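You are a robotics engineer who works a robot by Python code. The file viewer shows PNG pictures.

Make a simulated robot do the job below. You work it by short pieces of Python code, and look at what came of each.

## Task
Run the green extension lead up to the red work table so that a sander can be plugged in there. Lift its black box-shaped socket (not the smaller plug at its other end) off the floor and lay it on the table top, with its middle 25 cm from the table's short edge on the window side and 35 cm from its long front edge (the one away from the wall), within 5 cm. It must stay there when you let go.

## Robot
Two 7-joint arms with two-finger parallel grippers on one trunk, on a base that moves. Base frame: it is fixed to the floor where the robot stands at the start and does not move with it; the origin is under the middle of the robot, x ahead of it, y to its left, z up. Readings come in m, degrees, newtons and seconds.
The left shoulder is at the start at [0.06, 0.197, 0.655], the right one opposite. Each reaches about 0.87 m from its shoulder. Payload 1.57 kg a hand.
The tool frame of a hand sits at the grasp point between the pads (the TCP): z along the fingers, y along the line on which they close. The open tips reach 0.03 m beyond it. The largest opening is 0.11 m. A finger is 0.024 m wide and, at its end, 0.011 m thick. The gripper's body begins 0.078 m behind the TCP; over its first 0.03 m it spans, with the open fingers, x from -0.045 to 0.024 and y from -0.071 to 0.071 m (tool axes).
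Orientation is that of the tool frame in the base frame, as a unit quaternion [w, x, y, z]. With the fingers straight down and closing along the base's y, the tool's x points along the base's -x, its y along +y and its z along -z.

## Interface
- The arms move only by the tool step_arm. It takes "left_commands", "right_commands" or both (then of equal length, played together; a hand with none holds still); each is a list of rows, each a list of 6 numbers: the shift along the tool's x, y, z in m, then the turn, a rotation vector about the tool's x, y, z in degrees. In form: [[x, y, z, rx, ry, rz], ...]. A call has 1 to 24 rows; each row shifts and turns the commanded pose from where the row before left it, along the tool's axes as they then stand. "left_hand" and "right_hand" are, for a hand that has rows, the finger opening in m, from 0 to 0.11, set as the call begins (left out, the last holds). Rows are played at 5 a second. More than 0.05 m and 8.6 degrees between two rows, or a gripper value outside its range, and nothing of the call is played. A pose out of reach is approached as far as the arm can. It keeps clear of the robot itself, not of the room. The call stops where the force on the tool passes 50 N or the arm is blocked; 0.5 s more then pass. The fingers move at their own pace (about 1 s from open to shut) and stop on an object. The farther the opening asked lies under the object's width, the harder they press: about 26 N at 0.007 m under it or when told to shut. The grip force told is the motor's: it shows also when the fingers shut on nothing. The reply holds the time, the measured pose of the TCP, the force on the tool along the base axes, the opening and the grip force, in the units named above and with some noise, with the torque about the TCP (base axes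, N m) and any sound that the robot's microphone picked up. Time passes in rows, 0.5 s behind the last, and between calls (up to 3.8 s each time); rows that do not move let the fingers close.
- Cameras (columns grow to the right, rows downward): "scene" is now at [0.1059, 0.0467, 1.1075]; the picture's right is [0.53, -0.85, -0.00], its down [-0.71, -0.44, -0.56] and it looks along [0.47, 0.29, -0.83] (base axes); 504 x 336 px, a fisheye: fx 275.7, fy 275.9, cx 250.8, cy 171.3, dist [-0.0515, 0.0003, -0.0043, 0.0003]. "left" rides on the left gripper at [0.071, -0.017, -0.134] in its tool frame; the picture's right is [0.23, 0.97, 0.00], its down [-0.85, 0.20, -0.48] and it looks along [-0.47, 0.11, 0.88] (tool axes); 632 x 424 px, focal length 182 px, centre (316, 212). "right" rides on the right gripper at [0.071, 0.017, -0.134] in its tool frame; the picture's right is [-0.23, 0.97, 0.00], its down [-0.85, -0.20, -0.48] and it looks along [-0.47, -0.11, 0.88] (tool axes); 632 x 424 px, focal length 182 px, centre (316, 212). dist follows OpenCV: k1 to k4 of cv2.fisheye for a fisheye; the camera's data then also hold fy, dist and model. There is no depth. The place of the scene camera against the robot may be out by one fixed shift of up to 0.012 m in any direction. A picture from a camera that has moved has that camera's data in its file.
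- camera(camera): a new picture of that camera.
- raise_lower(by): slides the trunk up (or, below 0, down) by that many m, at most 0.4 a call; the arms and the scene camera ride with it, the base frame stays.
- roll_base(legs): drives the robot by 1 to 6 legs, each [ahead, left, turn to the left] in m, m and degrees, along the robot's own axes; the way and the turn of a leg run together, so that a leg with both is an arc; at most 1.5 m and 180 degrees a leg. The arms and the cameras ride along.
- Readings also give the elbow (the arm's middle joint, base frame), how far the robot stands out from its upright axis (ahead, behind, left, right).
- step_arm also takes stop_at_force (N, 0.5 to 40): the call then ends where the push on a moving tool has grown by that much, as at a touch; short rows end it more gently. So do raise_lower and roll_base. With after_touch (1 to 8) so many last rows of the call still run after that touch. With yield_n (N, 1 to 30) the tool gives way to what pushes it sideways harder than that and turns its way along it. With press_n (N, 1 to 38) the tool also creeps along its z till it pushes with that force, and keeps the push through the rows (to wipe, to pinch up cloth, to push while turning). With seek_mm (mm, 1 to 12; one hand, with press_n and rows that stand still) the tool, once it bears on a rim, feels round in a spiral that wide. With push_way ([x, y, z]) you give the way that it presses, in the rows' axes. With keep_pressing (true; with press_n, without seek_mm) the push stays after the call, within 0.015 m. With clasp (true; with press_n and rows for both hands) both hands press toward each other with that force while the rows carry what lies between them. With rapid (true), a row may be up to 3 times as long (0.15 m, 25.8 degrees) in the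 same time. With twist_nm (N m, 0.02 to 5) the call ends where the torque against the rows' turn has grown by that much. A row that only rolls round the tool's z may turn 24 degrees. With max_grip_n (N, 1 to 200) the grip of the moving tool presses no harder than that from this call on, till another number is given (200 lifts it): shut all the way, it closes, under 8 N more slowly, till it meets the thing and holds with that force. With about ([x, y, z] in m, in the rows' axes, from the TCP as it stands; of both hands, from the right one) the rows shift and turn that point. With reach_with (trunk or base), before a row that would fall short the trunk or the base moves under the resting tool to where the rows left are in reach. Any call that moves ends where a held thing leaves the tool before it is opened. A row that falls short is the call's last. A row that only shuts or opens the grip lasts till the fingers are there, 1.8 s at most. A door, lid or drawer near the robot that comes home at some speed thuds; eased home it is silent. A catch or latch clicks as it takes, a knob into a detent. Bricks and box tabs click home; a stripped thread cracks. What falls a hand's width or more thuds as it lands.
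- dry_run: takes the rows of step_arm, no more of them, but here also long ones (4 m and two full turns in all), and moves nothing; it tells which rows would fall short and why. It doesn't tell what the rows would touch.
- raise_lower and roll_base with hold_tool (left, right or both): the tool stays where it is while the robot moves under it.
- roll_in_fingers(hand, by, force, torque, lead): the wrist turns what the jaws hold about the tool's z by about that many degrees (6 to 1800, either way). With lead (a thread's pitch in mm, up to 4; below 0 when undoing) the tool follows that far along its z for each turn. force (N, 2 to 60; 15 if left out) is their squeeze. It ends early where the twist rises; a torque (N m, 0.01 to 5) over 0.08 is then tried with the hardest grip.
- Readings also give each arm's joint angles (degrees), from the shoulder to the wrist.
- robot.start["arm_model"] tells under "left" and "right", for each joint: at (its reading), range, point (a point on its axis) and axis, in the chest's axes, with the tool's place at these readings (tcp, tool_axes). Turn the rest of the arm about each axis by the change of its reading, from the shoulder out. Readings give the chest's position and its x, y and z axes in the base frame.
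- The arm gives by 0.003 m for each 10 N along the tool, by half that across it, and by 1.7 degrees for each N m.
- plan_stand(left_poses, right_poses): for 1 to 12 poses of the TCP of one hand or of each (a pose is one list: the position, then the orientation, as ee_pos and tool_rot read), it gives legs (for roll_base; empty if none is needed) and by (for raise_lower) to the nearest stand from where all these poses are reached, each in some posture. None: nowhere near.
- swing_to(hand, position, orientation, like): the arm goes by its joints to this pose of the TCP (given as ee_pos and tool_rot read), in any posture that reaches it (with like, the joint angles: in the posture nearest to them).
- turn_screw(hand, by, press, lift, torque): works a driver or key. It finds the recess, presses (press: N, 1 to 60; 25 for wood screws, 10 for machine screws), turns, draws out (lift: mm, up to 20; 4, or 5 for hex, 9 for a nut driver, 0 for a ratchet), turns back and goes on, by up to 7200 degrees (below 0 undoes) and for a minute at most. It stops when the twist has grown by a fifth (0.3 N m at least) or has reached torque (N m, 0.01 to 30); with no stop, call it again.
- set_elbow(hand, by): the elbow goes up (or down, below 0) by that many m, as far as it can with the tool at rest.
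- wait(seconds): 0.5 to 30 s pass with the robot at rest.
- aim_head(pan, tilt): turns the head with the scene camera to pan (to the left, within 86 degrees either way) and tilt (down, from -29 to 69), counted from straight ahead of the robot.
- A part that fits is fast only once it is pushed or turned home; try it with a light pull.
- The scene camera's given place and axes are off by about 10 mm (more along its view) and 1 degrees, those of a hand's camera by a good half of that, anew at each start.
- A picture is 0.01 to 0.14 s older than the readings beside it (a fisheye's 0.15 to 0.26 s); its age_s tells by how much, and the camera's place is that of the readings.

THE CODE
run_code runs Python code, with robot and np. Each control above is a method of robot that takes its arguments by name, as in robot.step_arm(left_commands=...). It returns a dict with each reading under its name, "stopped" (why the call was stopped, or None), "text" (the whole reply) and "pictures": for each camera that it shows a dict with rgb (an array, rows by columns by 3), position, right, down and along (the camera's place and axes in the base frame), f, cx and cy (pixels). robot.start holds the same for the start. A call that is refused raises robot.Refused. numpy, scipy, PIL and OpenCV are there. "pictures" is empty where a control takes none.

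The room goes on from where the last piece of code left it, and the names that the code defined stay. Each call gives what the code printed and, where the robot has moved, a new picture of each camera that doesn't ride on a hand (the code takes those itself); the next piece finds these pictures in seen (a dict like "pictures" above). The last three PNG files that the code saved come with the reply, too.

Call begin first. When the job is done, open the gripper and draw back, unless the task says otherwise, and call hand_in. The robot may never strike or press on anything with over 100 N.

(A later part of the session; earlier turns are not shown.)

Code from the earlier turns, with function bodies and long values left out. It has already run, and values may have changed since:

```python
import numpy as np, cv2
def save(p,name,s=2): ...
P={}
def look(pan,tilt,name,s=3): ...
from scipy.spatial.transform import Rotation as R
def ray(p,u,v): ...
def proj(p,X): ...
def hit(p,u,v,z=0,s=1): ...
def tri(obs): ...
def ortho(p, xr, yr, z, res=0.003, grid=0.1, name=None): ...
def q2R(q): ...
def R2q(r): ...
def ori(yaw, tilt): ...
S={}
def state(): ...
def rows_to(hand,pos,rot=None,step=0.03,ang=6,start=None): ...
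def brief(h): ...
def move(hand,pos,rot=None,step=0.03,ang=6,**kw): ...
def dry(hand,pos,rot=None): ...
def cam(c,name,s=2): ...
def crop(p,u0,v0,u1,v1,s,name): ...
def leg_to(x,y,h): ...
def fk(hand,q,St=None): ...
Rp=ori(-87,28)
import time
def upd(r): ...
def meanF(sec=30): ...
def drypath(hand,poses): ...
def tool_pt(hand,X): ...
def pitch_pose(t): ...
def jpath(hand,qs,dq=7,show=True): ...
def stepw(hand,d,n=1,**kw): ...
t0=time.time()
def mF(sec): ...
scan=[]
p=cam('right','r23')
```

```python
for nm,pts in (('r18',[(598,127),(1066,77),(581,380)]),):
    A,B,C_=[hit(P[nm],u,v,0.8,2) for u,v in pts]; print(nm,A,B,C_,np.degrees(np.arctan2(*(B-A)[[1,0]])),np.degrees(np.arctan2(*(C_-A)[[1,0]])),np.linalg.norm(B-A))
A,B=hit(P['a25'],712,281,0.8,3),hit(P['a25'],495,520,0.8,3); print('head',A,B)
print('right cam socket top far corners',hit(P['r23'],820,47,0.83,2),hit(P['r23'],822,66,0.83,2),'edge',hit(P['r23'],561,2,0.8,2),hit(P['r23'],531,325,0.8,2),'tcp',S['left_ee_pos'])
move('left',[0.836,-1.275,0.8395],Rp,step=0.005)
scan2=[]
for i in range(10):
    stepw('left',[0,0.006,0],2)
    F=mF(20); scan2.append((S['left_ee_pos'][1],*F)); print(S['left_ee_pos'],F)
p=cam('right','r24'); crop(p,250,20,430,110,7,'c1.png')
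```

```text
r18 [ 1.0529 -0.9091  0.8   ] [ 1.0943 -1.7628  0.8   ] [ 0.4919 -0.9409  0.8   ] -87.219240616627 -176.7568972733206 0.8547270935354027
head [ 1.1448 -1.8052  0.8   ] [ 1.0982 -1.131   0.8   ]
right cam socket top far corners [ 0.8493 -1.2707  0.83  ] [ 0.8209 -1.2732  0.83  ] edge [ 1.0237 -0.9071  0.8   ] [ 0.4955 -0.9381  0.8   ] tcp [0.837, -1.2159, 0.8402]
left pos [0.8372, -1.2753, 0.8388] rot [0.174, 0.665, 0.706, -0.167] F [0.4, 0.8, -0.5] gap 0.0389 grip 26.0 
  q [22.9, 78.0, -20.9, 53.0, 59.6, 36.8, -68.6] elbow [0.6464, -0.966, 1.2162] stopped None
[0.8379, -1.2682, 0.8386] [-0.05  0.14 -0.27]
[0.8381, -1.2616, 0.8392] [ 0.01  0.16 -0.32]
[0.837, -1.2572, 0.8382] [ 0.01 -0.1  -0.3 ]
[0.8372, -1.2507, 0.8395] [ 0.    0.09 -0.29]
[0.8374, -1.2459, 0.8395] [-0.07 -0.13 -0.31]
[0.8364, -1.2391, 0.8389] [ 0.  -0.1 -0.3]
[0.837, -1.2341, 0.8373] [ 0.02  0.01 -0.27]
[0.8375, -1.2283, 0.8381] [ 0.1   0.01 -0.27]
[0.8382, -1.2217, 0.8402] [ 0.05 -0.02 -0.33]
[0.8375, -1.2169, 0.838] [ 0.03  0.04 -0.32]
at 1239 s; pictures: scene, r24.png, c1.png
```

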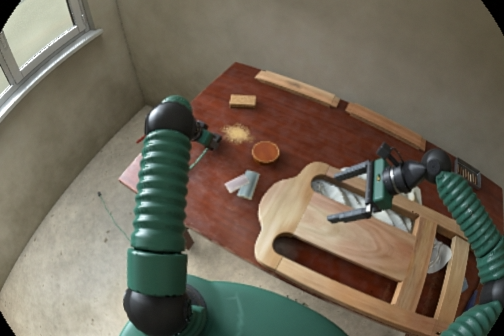

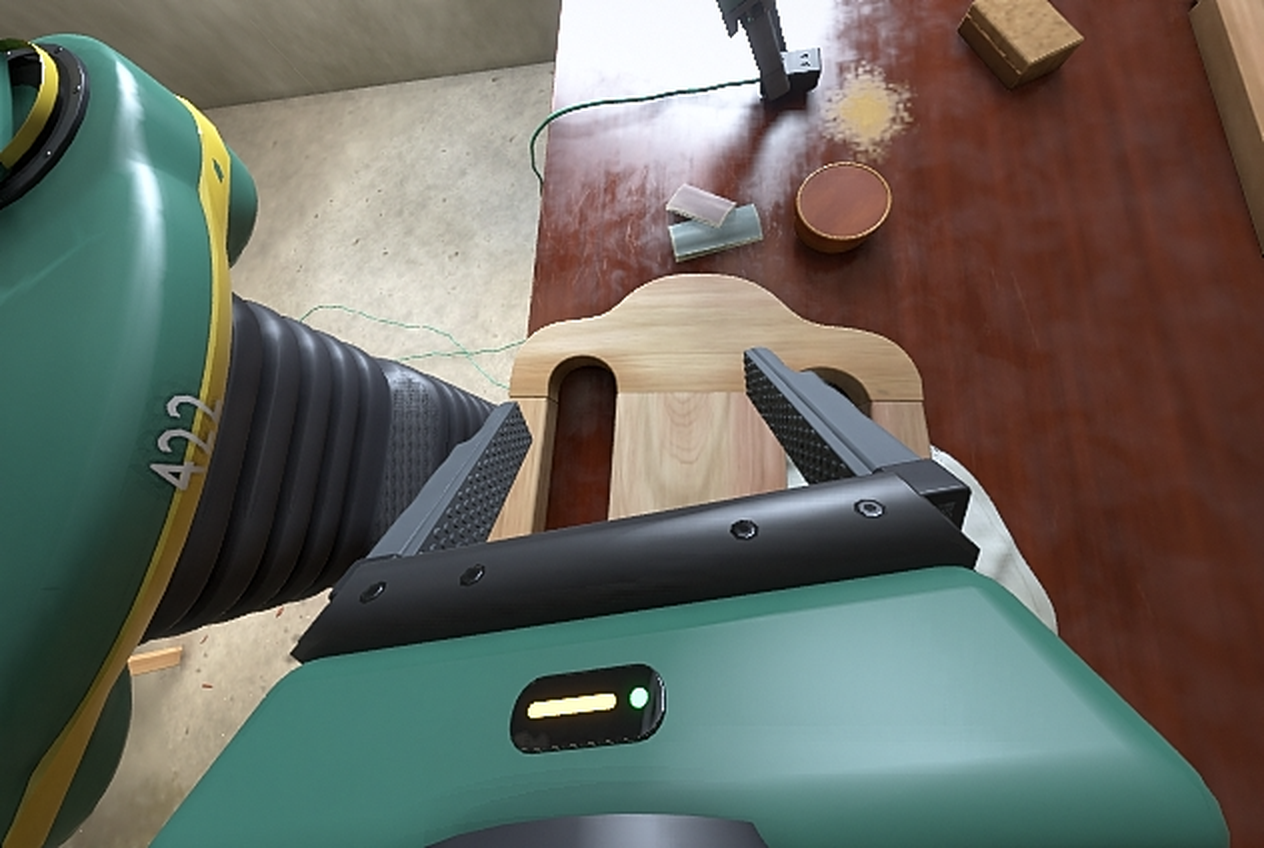

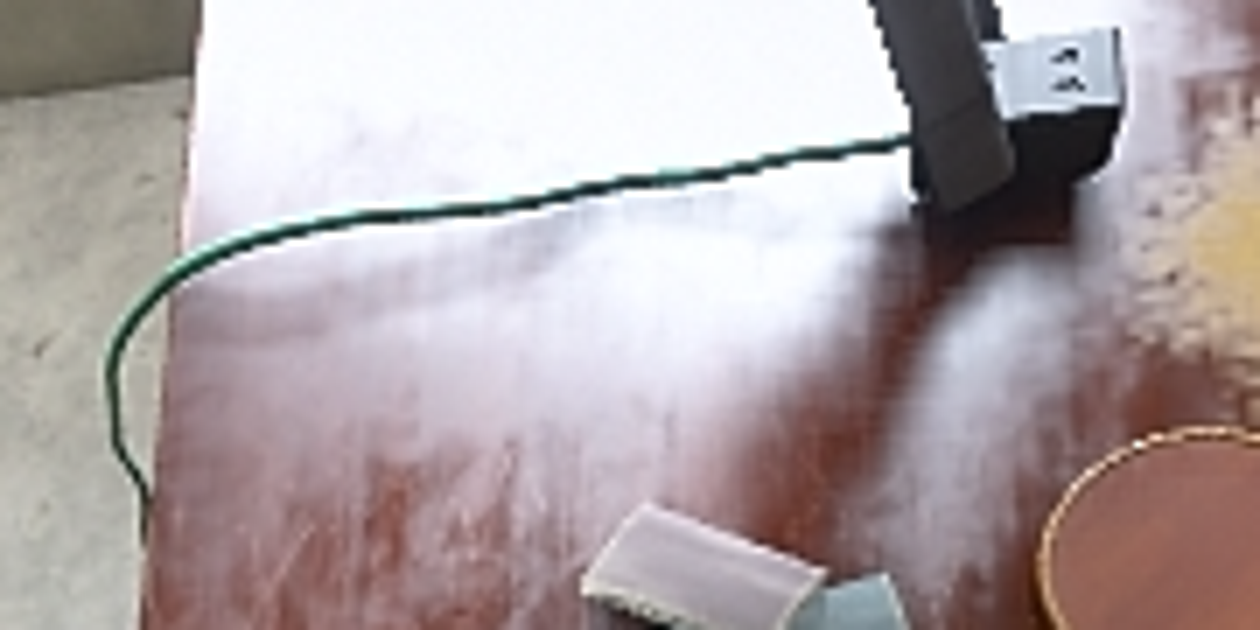

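```python
move('left',[0.831,-1.270,0.8385],Rp,step=0.005)
for i in range(5): stepw('left',[0,0.0054,0],2)
brief('left')
def avgFM(n):
    Fs=[];Ms=[];Mr=[]
    for i in range(n):
        r=upd(robot.wait(seconds=0.5)); Fs.append(r['left_mean force']); Ms.append(r['left_moment']); Mr.append(r['right_moment'])
    Fs=np.array(Fs);Ms=np.array(Ms);Mr=np.array(Mr)
    print('F',Fs.mean(0),'+-',Fs.std(0)/np.sqrt(n)); print('M',Ms.mean(0),'+-',Ms.std(0)/np.sqrt(n)); print('M right (empty)',Mr.mean(0))
t0=time.time(); avgFM(300); print(time.time()-t0,S['left_ee_pos'])
```

```text
left pos [0.8328, -1.2672, 0.8399] rot [0.175, 0.668, 0.705, -0.166] F [-0.6, 1.2, -0.7] gap 0.0389 grip 25.8 
  q [22.5, 75.7, -20.3, 57.3, 60.7, 35.5, -71.3] elbow [0.6412, -0.9662, 1.2291] stopped None
left pos [0.8321, -1.2419, 0.8417] rot [0.175, 0.668, 0.704, -0.167] F [-0.2, 0.2, -1.5] gap 0.0389 grip 26.1 
  q [24.7, 71.0, -16.6, 66.6, 62.9, 31.9, -79.3] elbow [0.649, -0.9564, 1.2518] stopped None
F [-0.0212 -0.0323 -0.3826] +- [0.0128 0.0131 0.0135]
M [ 0.0303  0.0125 -0.0119] +- [0.0011 0.0011 0.0012]
M right (empty) [-0.0005 -0.0004  0.0028]
199.73416996002197 [0.8323, -1.242, 0.8415]
at 1398 s; pictures: scene
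```

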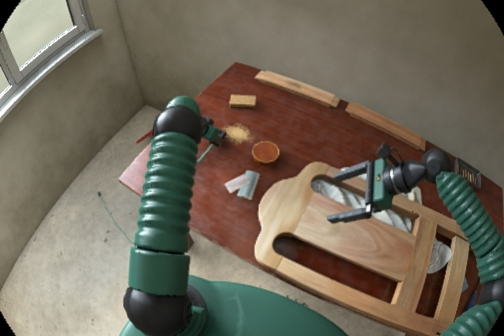

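```python
def avgFM(n,tag=''):
    Fs=[];Ms=[]
    for i in range(n):
        r=upd(robot.wait(seconds=0.5)); Fs.append(r['left_mean force']); Ms.append(r['left_moment'])
    Fs=np.array(Fs);Ms=np.array(Ms)
    print(tag,'F',Fs.mean(0).round(3),'M',Ms.mean(0),'+-%.4f'%(Ms.std(0).mean()/np.sqrt(n)),S['left_ee_pos']); return Fs.mean(0),Ms.mean(0)
def mv(pos,rot,step=0.004,ang=2):
    rows=rows_to('left',pos,rot,step,ang)
    for i in range(0,len(rows),24):
        r=upd(robot.step_arm(left_commands=rows[i:i+24]))
        if r['stopped']: print(r['stopped']); break
# socket centre relative to the TCP, in the level pose Rp
cS=Rp.inv().apply([0.001,-0.022,-0.019])
def pose_for(c,dR):
    Rr=dR*Rp; return np.array(c)-Rr.apply(cS),Rr
c0=np.array([0.833,-1.264,0.835])
nvec=np.array([np.cos(np.radians(-87)),np.sin(np.radians(-87)),0])
for a in (0,20,-20):
    pp,rr=pose_for(c0,R.from_rotvec(-nvec*np.radians(a)))
    if drypath('left',[(pp,rr)]):
        mv(pp,rr); avgFM(90,'roll %d'%a)
p=cam('right','r25'); crop(p,250,10,430,110,7,'c1.png'); p=cam('left','l37')
```

```text
1 every row is in reach
roll 0 F [-0.003  0.298 -0.524] M [ 0.0289  0.0101 -0.0104] +-0.0021 [0.8308, -1.2411, 0.8535]
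1 every row is in reach
roll 20 F [-0.01   0.552 -0.494] M [ 0.032   0.0006 -0.0243] +-0.0022 [0.8402, -1.242, 0.852]
2 every row is in reach
roll -20 F [-0.067  0.68  -0.49 ] M [ 0.0369  0.0246 -0.001 ] +-0.0024 [0.8236, -1.2437, 0.8526]
at 1544 s; pictures: scene, r25.png, c1.png, l37.png
```

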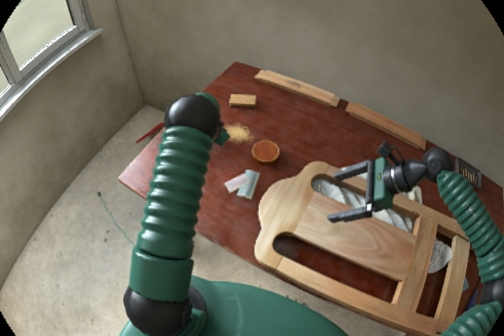

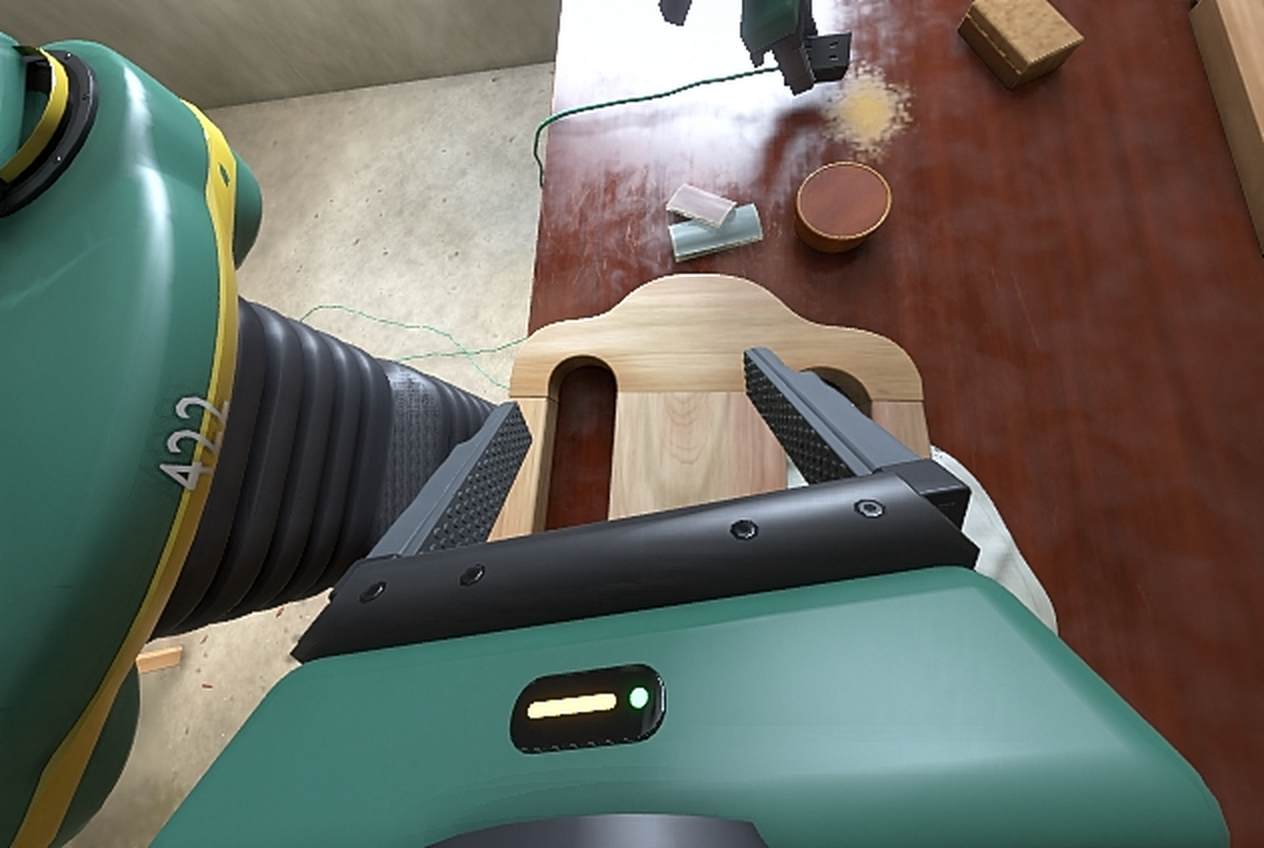

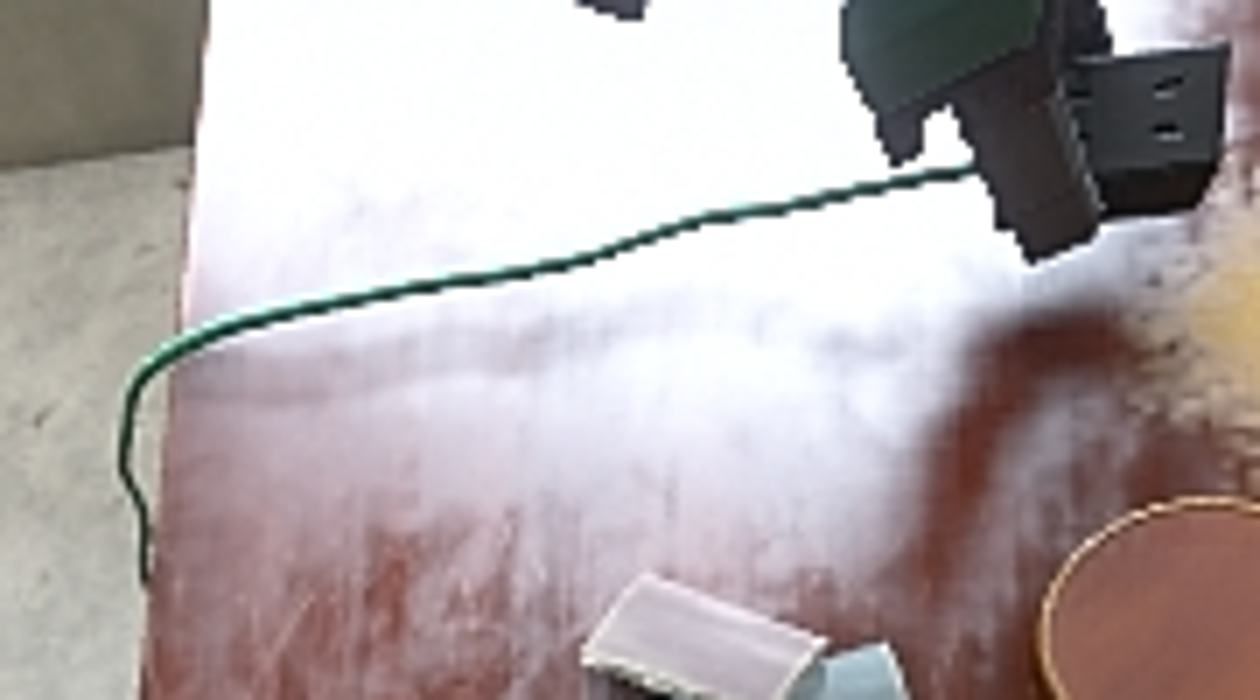

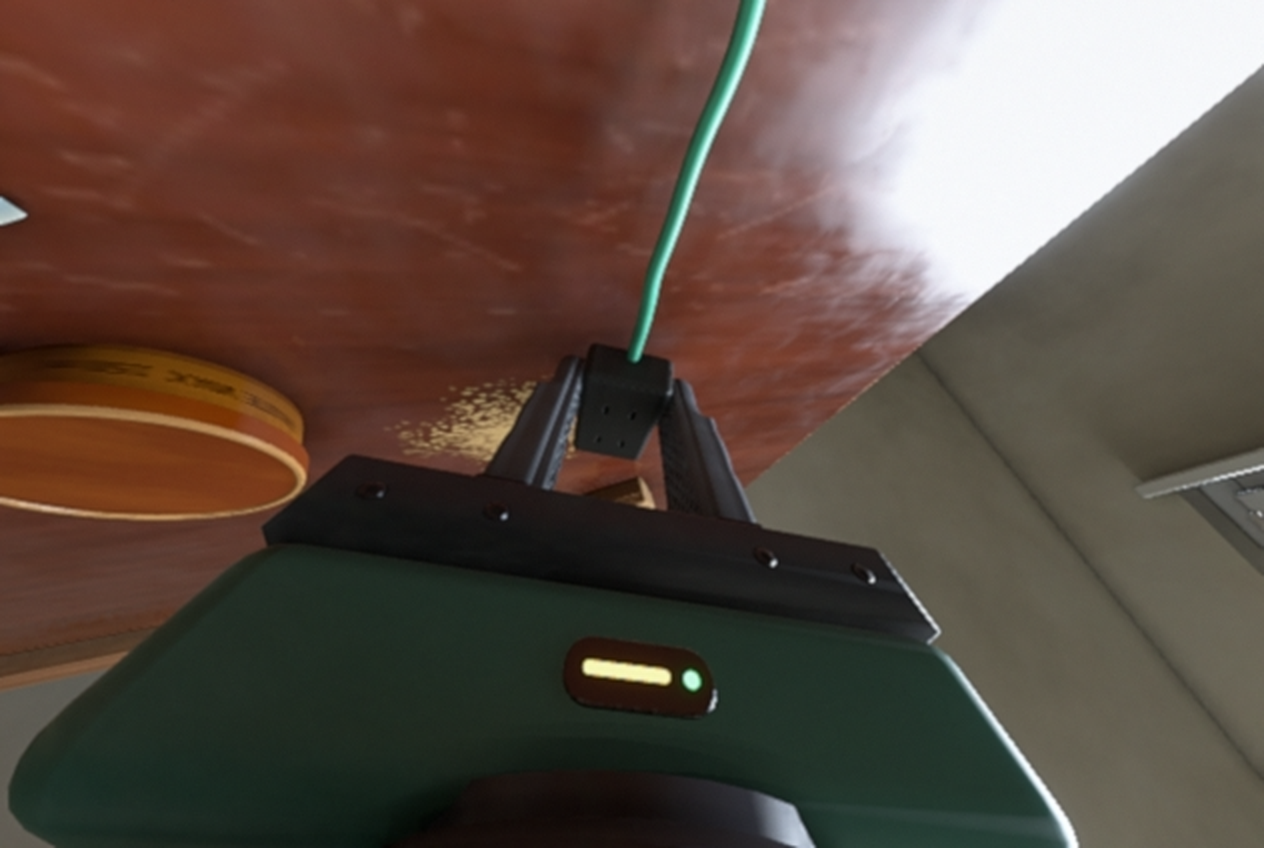

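```python
pp,rr=pose_for(c0+[0,0.003,-0.008],R.identity()); mv(pp,rr); avgFM(60,'back to 0')
pr=[([0.40,-1.02,1.08],ori(190,-35)),([0.47,-0.935,1.03],ori(185,-30))]
if drypath('right',pr):
    for pp,rr in pr: move('right',pp,rr,step=0.015,ang=3)
p=cam('right','r26'); p=cam('scene','a26',3)
```

```text
back to 0 F [-0.001  0.154 -0.466] M [ 0.0302  0.0058 -0.0175] +-0.0025 [0.8317, -1.2393, 0.8466]
2 every row is in reach
right pos [0.3999, -1.0195, 1.0802] rot [-0.027, 0.95, 0.083, 0.3] F [0.1, -0.4, 0.7] gap 0.1097 grip 0.0 
  q [40.5, 65.0, 92.8, 120.0, 127.5, -47.2, -25.0] elbow [-0.0424, -0.9647, 1.3215] stopped None
right pos [0.4723, -0.9344, 1.03] rot [-0.011, 0.965, 0.044, 0.257] F [0.1, 0.6, -1.0] gap 0.1097 grip 0.0 
  q [18.7, 48.7, 78.7, 127.7, 115.4, -29.0, 8.2] elbow [0.0703, -0.9571, 1.3884] stopped None
at 1582 s; pictures: scene, r26.png, a26.png
```

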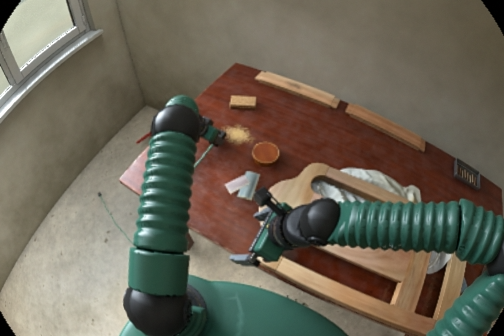

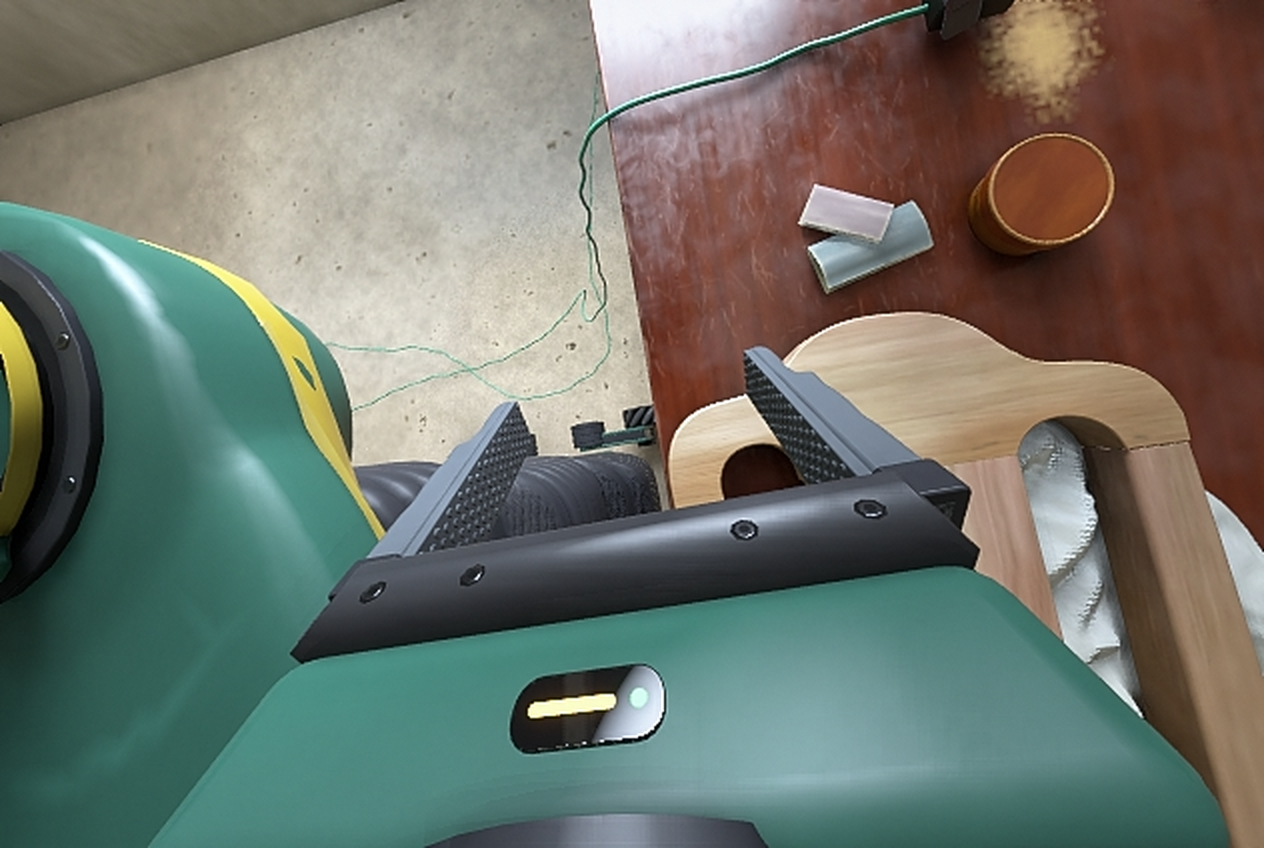

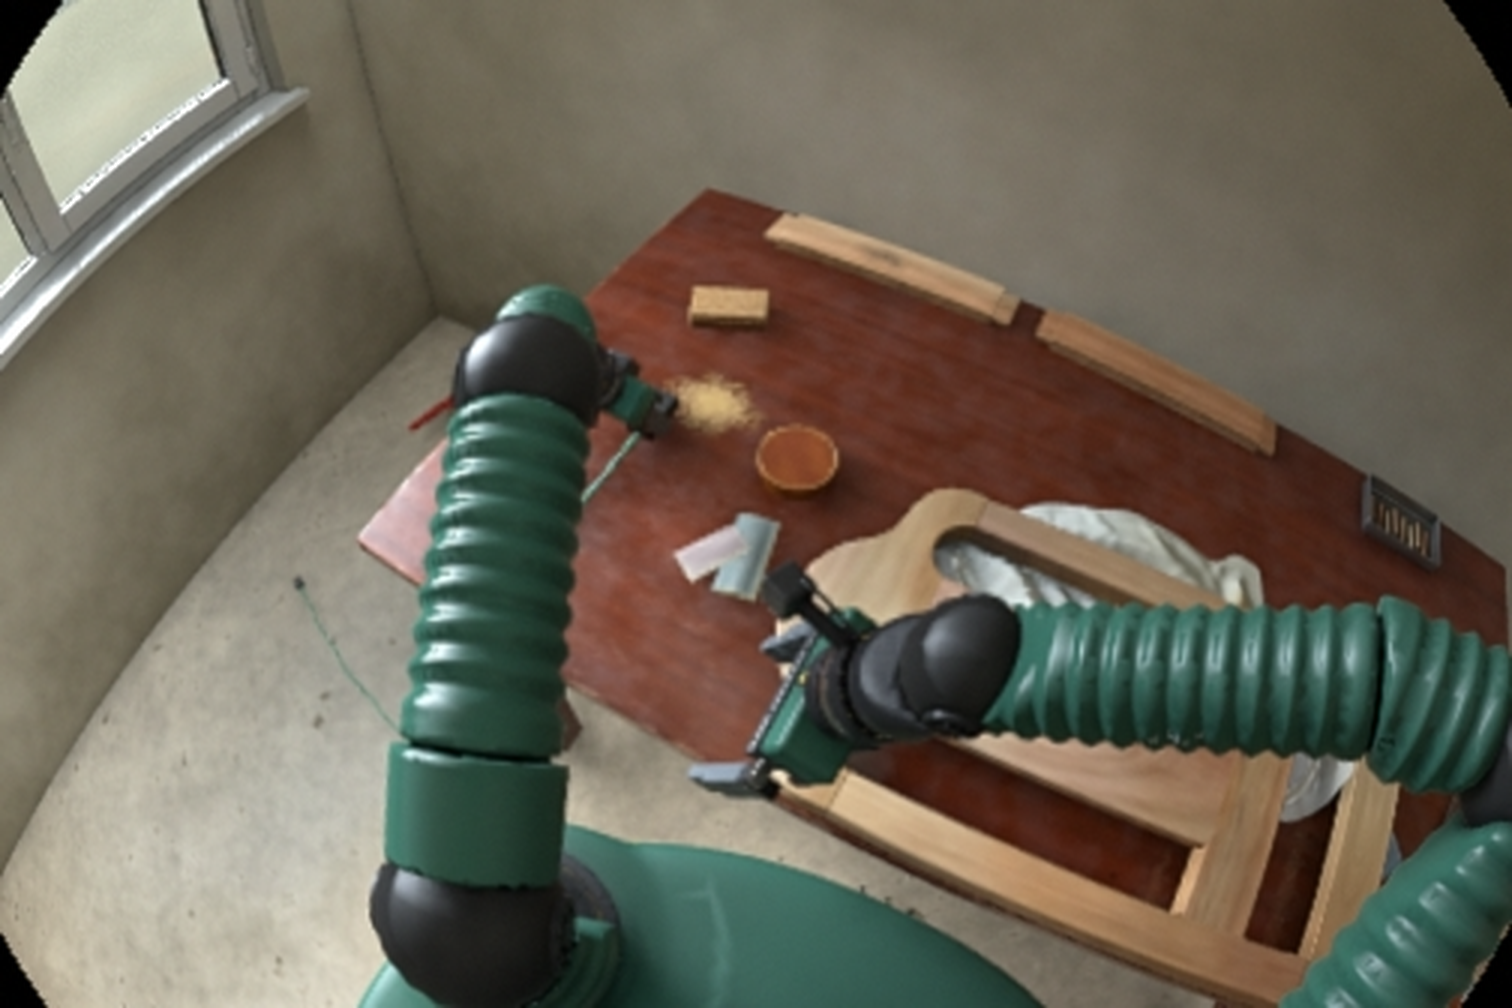

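```python
print('crossing',hit(P['r26'],609,113,0.803,2),'mid',hit(P['r26'],745,72,0.806,2))
move('right',[0.40,-1.0,1.06],ori(190,-45),step=0.015,ang=3)
def spose(c,yaw=-87,roll=0,pitch=0):
    # roll>0 about -n ; pitch>0 nose up
    Rz=R.from_euler('z',yaw+87,degrees=True); n=Rz.apply(nvec); lat=np.cross(n,[0,0,1])
    dR=R.from_rotvec(lat*np.radians(pitch))*R.from_rotvec(-n*np.radians(roll))*Rz
    return pose_for(c,dR)
c1=np.array([0.829,-1.264,0.822])
seq=[spose(c1+[0,0,0.018],-93,-28,0),spose(c1+[0,0,0.006],-99,0,0),spose(c1+[0,0,0.016],-99,0,24),spose(c1+[0,0,0.003],-99,0,0)]
for pp,rr in seq: print(pp,rr.apply([0,0,1]), 'cam z',(pp+rr.apply([0.071,-0.017,-0.134]))[2])
if drypath('left',seq):
    for i,(pp,rr) in enumerate(seq):
        mv(pp,rr); upd(robot.wait(seconds=3)); print(S['left_ee_pos'],S['left_mean force'])
        if i==2: p=cam('right','r27')
    avgFM(100,'after flexing')
    p=cam('right','r28'); p=cam('left','l38')
```

```text
crossing [ 0.8096 -0.9211  0.803 ] mid [ 0.8199 -1.0639  0.806 ]
right pos [0.3947, -1.0014, 1.0582] rot [-0.031, 0.919, 0.08, 0.385] F [-1.2, 0.1, -0.1] gap 0.1097 grip 0.0 
  q [46.6, 73.1, 90.1, 128.4, 121.8, -36.7, -26.4] elbow [-0.0778, -0.9579, 1.2786] stopped None
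[ 0.8214 -1.2415  0.8568] [ 0.3894 -0.4905 -0.7796] cam z 0.9239017955851501
[ 0.8326 -1.2423  0.847 ] [-0.0734 -0.4637 -0.8829] cam z 0.931982496485298
[ 0.8335 -1.2365  0.8464] [-0.1233 -0.7783 -0.6157] cam z 0.8729500079894826
[ 0.8326 -1.2423  0.844 ] [-0.0734 -0.4637 -0.8829] cam z 0.928982496485298
4 every row is in reach
[0.8227, -1.2415, 0.8555] [-0.12, 0.68, -0.54]
[0.8329, -1.2414, 0.8489] [-0.05, 0.46, -0.47]
[0.8337, -1.2348, 0.8443] [0.01, 1.07, -0.04]
[0.8308, -1.2444, 0.8424] [0.17, 0.21, -0.37]
after flexing F [-0.05   0.127 -0.368] M [0.0284 0.0096 0.0035] +-0.0019 [0.8309, -1.2444, 0.8424]
at 1661 s; pictures: scene, r27.png, r28.png, l38.png
```

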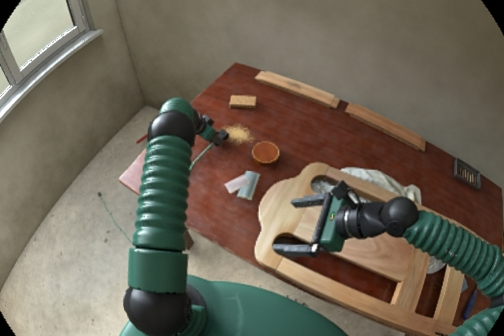

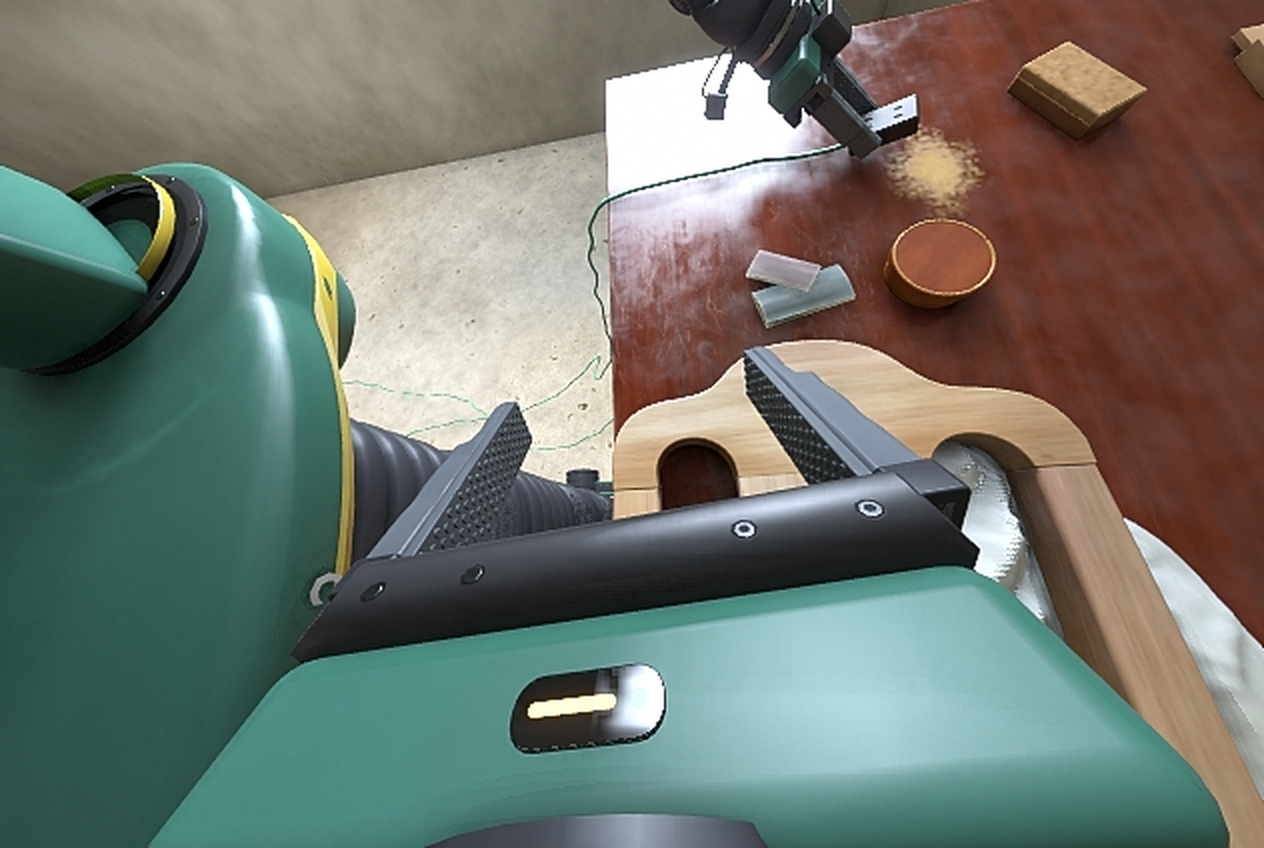

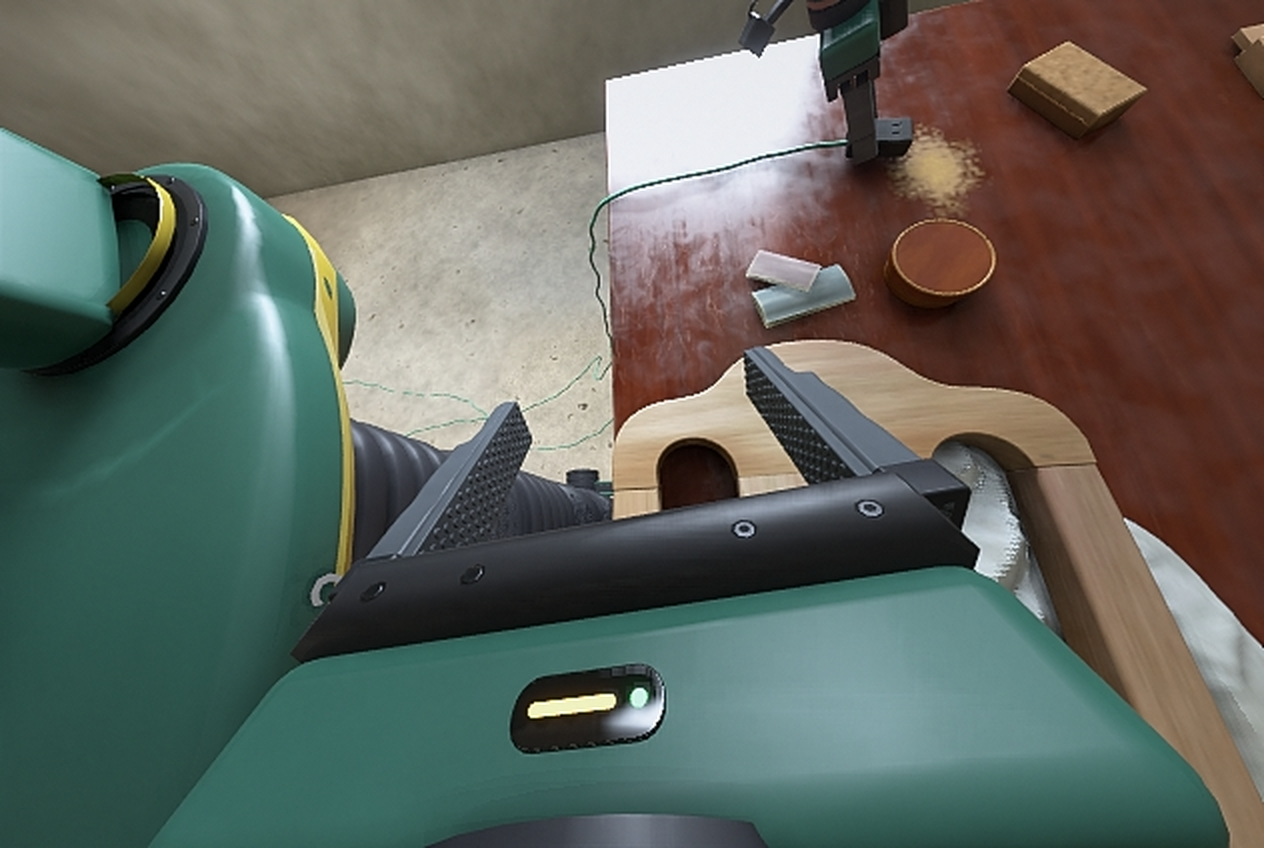

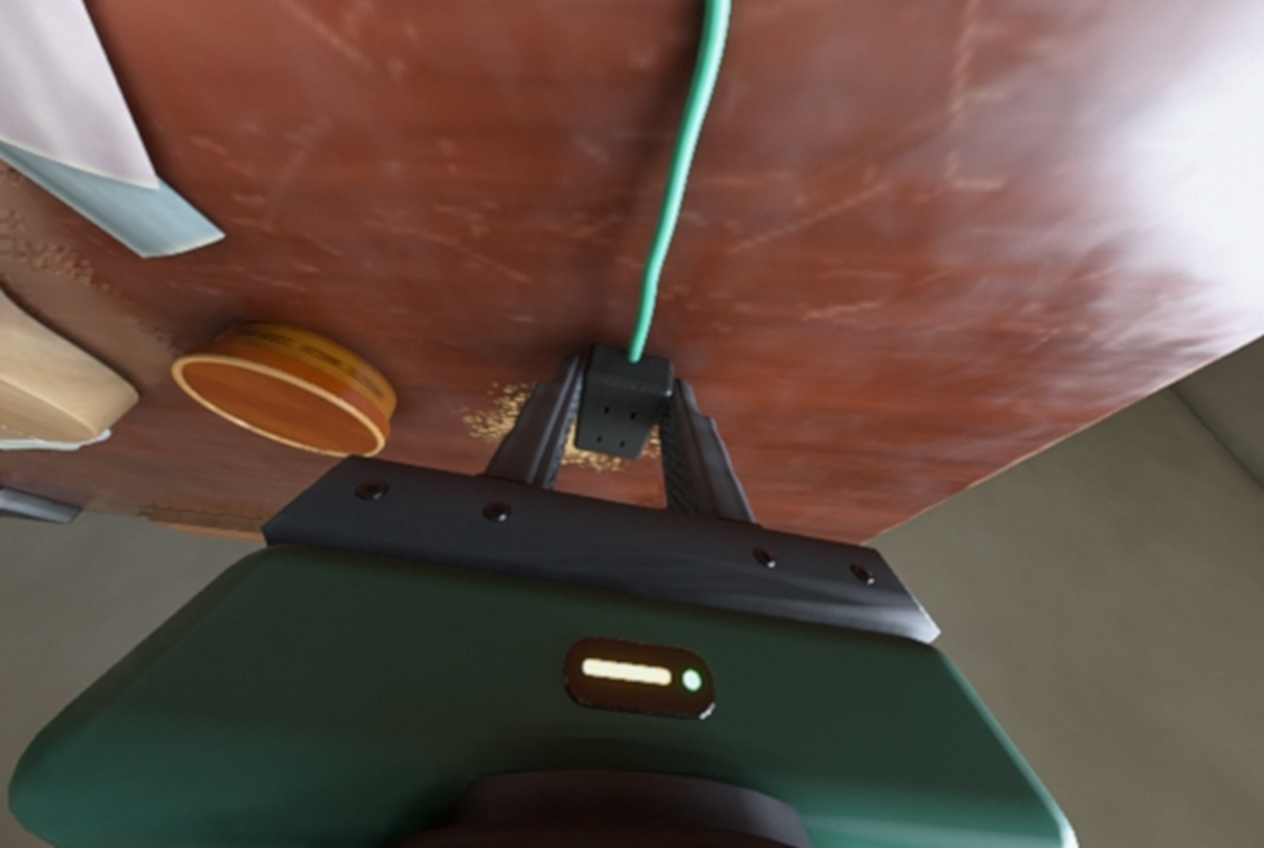

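```python
state(); print(S['chest position'])
for al,th in ((-15,45),(-15,55),(-10,50),(-20,55)):
    Rb=ori(180+al,-th); corner=np.array([0.818,-1.04,0.815])
    TB=corner-Rb.apply([-0.012,0,0.03])
    print(al,th,TB,'wrist',TB-0.243*Rb.apply([0,0,1]),end=' ')
    drypath('right',[([0.62,-1.0,1.0],Rb),(TB+[-0.04,0.0,0.06],Rb),(TB,Rb)])
```

```text
[0.2953, -0.6486, 1.1842]
-15 45 [ 0.8057 -1.0367  0.8447] wrist [ 0.6397 -0.9922  1.0165] 3 right hand would fall short: row 2, 3 (row 2: the arm would meet the robot's body; short by 0.011 m and 0.0 degrees; no clear posture reaches the last pose from here; it does with the base 0.141 m ahead and 0.141 to the left; with reach_with the robot looks for a place from which the rows are in reach)
-15 55 [ 0.8009 -1.0354  0.842 ] wrist [ 0.6086 -0.9839  0.9814] 3 right hand would fall short: row 3 (row 3: the arm would meet the robot's body; short by 0.048 m and 0.0 degrees; no clear posture reaches the last pose from here; it does with the base 0.0 m ahead and 0.1 to the left; with reach_with the robot looks for a place from which the rows are in reach)
-10 50 [ 0.803  -1.0373  0.8435] wrist [ 0.6196 -1.005   0.9997] 3 right hand would fall short: row 3 (row 3: the arm would meet the robot's body; short by 0.06 m and 0.0 degrees; no clear posture reaches the last pose from here; it does with the base 0.0 m ahead and 0.1 to the left; with reach_with the robot looks for a place from which the rows are in reach)
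-20 55 [ 0.8014 -1.0339  0.842 ] wrist [ 0.6143 -0.9659  0.9814] 4 right hand would fall short: row 4 (row 4: the arm would meet the robot's body; short by 0.061 m and 0.0 degrees; no clear posture reaches the last pose from here; it does with the base 0.0 m ahead and 0.1 to the left; with reach_with the robot looks for a place from which the rows are in reach)
at 1661 s; pictures: scene
```

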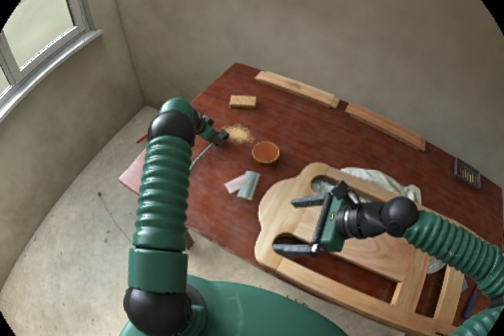

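```python
pp,rr=spose(c1+[0,0,0.012],-97,0,0); mv(pp,rr)
L=leg_to(0.315,-0.648,-74.5); print(L)
r=upd(robot.roll_base(legs=[L],hold_tool='left')); brief('left'); print(S['robot x, y, heading'])
r=upd(robot.raise_lower(by=-0.06,hold_tool='both')); brief('left'); brief('right'); print(S['chest position'])
p=cam('right','r29')
for al,th in ((-15,45),(-15,40),(-20,45)):
    Rb=ori(180+al,-th); corner=np.array([0.818,-1.04,0.815])
    TB=corner-Rb.apply([-0.012,0,0.03])
    print(al,th,TB,'wrist',TB-0.243*Rb.apply([0,0,1]),end=' ')
    drypath('right',[([0.62,-1.0,1.0],Rb),(TB+[-0.04,0.0,0.06],Rb),(TB,Rb)])
```

```text
[0.003747222560498767, 0.01734935993494643, 11.799999999999997]
left pos [0.8361, -1.2428, 0.8562] rot [0.159, 0.725, 0.645, -0.182] F [0.6, 0.0, 0.1] gap 0.0389 grip 25.7 
  q [12.0, 76.9, -17.1, 51.2, 54.8, 41.0, -74.3] elbow [0.6709, -0.9225, 1.2261] stopped None
[0.3125, -0.6498, -74.5]
left pos [0.8358, -1.2433, 0.8562] rot [0.159, 0.725, 0.645, -0.182] F [0.2, -0.9, 0.5] gap 0.0389 grip 25.7 
  q [10.6, 69.4, -19.1, 55.7, 53.4, 44.4, -72.3] elbow [0.6621, -0.9199, 1.2091] stopped None
right pos [0.4835, -0.972, 1.0583] rot [-0.073, 0.906, 0.176, 0.378] F [-0.3, -0.1, -0.2] gap 0.1097 grip 0.0 
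  q [47.8, 70.7, 99.3, 125.8, 128.8, -43.5, -25.8] elbow [0.0108, -1.0259, 1.2459] stopped None
[0.3132, -0.6509, 1.1318]
-15 45 [ 0.8057 -1.0367  0.8447] wrist [ 0.6397 -0.9922  1.0165] 4 every row is in reach
-15 40 [ 0.8083 -1.0374  0.8457] wrist [ 0.6574 -0.997   1.0318] 4 every row is in reach
-20 45 [ 0.806  -1.0356  0.8447] wrist [ 0.6446 -0.9769  1.0165] 4 every row is in reach
at 1667 s; pictures: scene, r29.png
```

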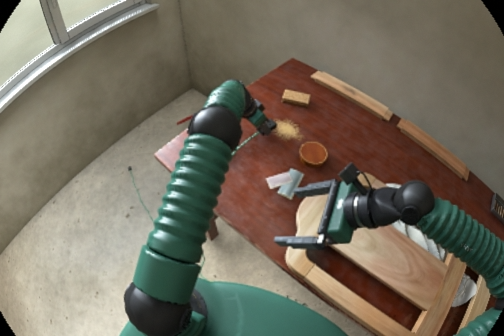

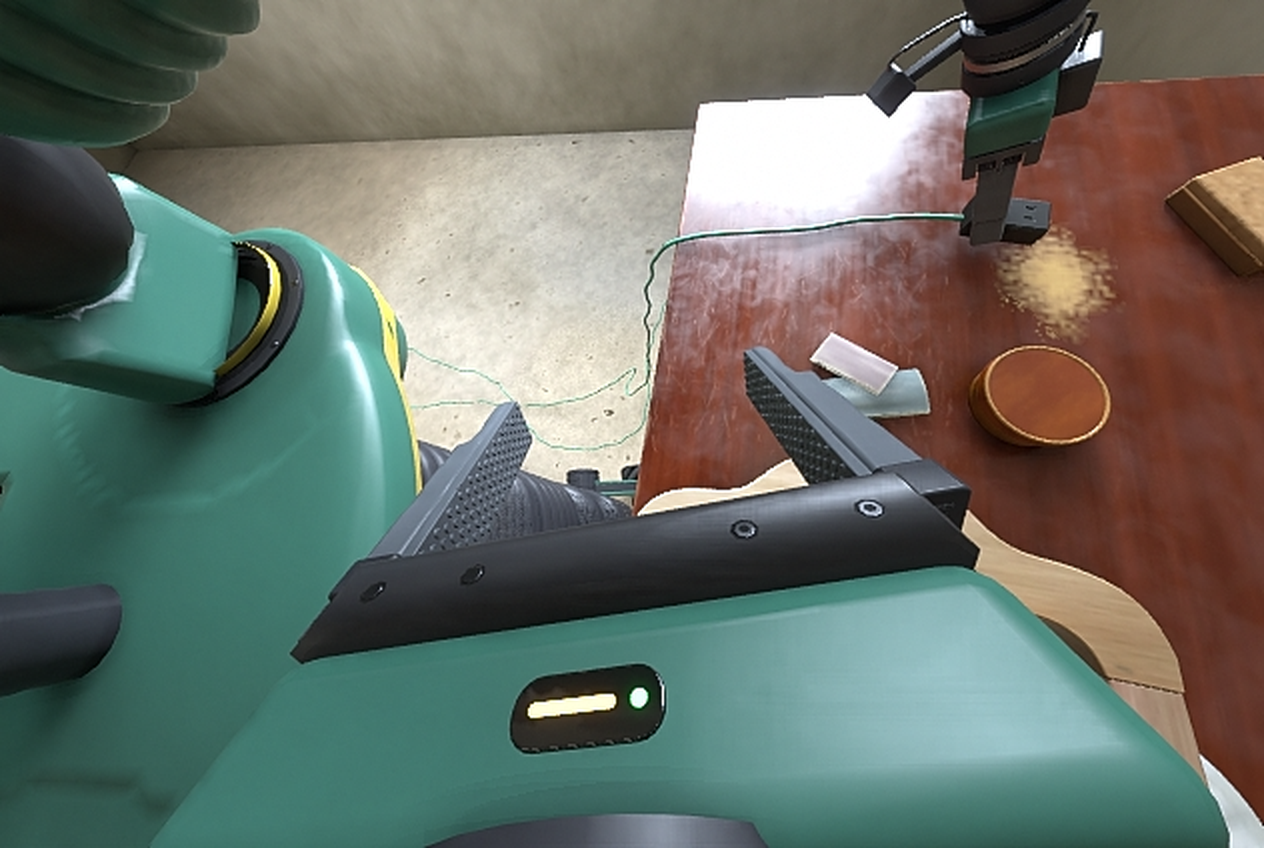

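```python
Rb=ori(165,-45); corner=np.array([0.818,-1.04,0.815]); TB=corner-Rb.apply([-0.012,0,0.03])
pr=[([0.60,-1.02,0.96],Rb),(TB+[-0.03,0.0,0.045],Rb)]
if drypath('right',pr):
    move('right',*pr[0],step=0.012,ang=3,right_hand=0.004)
    move('right',*pr[1],step=0.01,ang=3)
    brief('left')
    p=cam('right','r30'); p=cam('left','l39'); p=cam('scene','a27',3)
```

```text
3 every row is in reach
right pos [0.6025, -1.0225, 0.9613] rot [0.05, 0.916, -0.121, 0.378] F [-0.5, -0.4, 0.4] gap 0.0037 grip 0.0 
  q [-23.8, 29.9, 16.9, 121.1, 144.8, 14.6, 13.4] elbow [0.2635, -0.8905, 1.3815] stopped None
right pos [0.6574, -1.0264, 0.9376] rot [0.05, 0.916, -0.121, 0.378] F [-0.4, 0.5, 0.7] gap 0.0037 grip 0.1 
  q [-25.8, 39.6, 20.5, 109.8, 164.4, 10.5, -6.2] elbow [0.2927, -0.9183, 1.3494] stopped None
left pos [0.8354, -1.2425, 0.8553] rot [0.158, 0.726, 0.644, -0.183] F [0.2, 0.0, -1.0] gap 0.0389 grip 26.2 
  q [10.4, 69.1, -19.3, 56.0, 53.3, 44.4, -72.1] elbow [0.66, -0.9181, 1.2087] stopped None
at 1673 s; pictures: scene, r30.png, l39.png, a27.png
```

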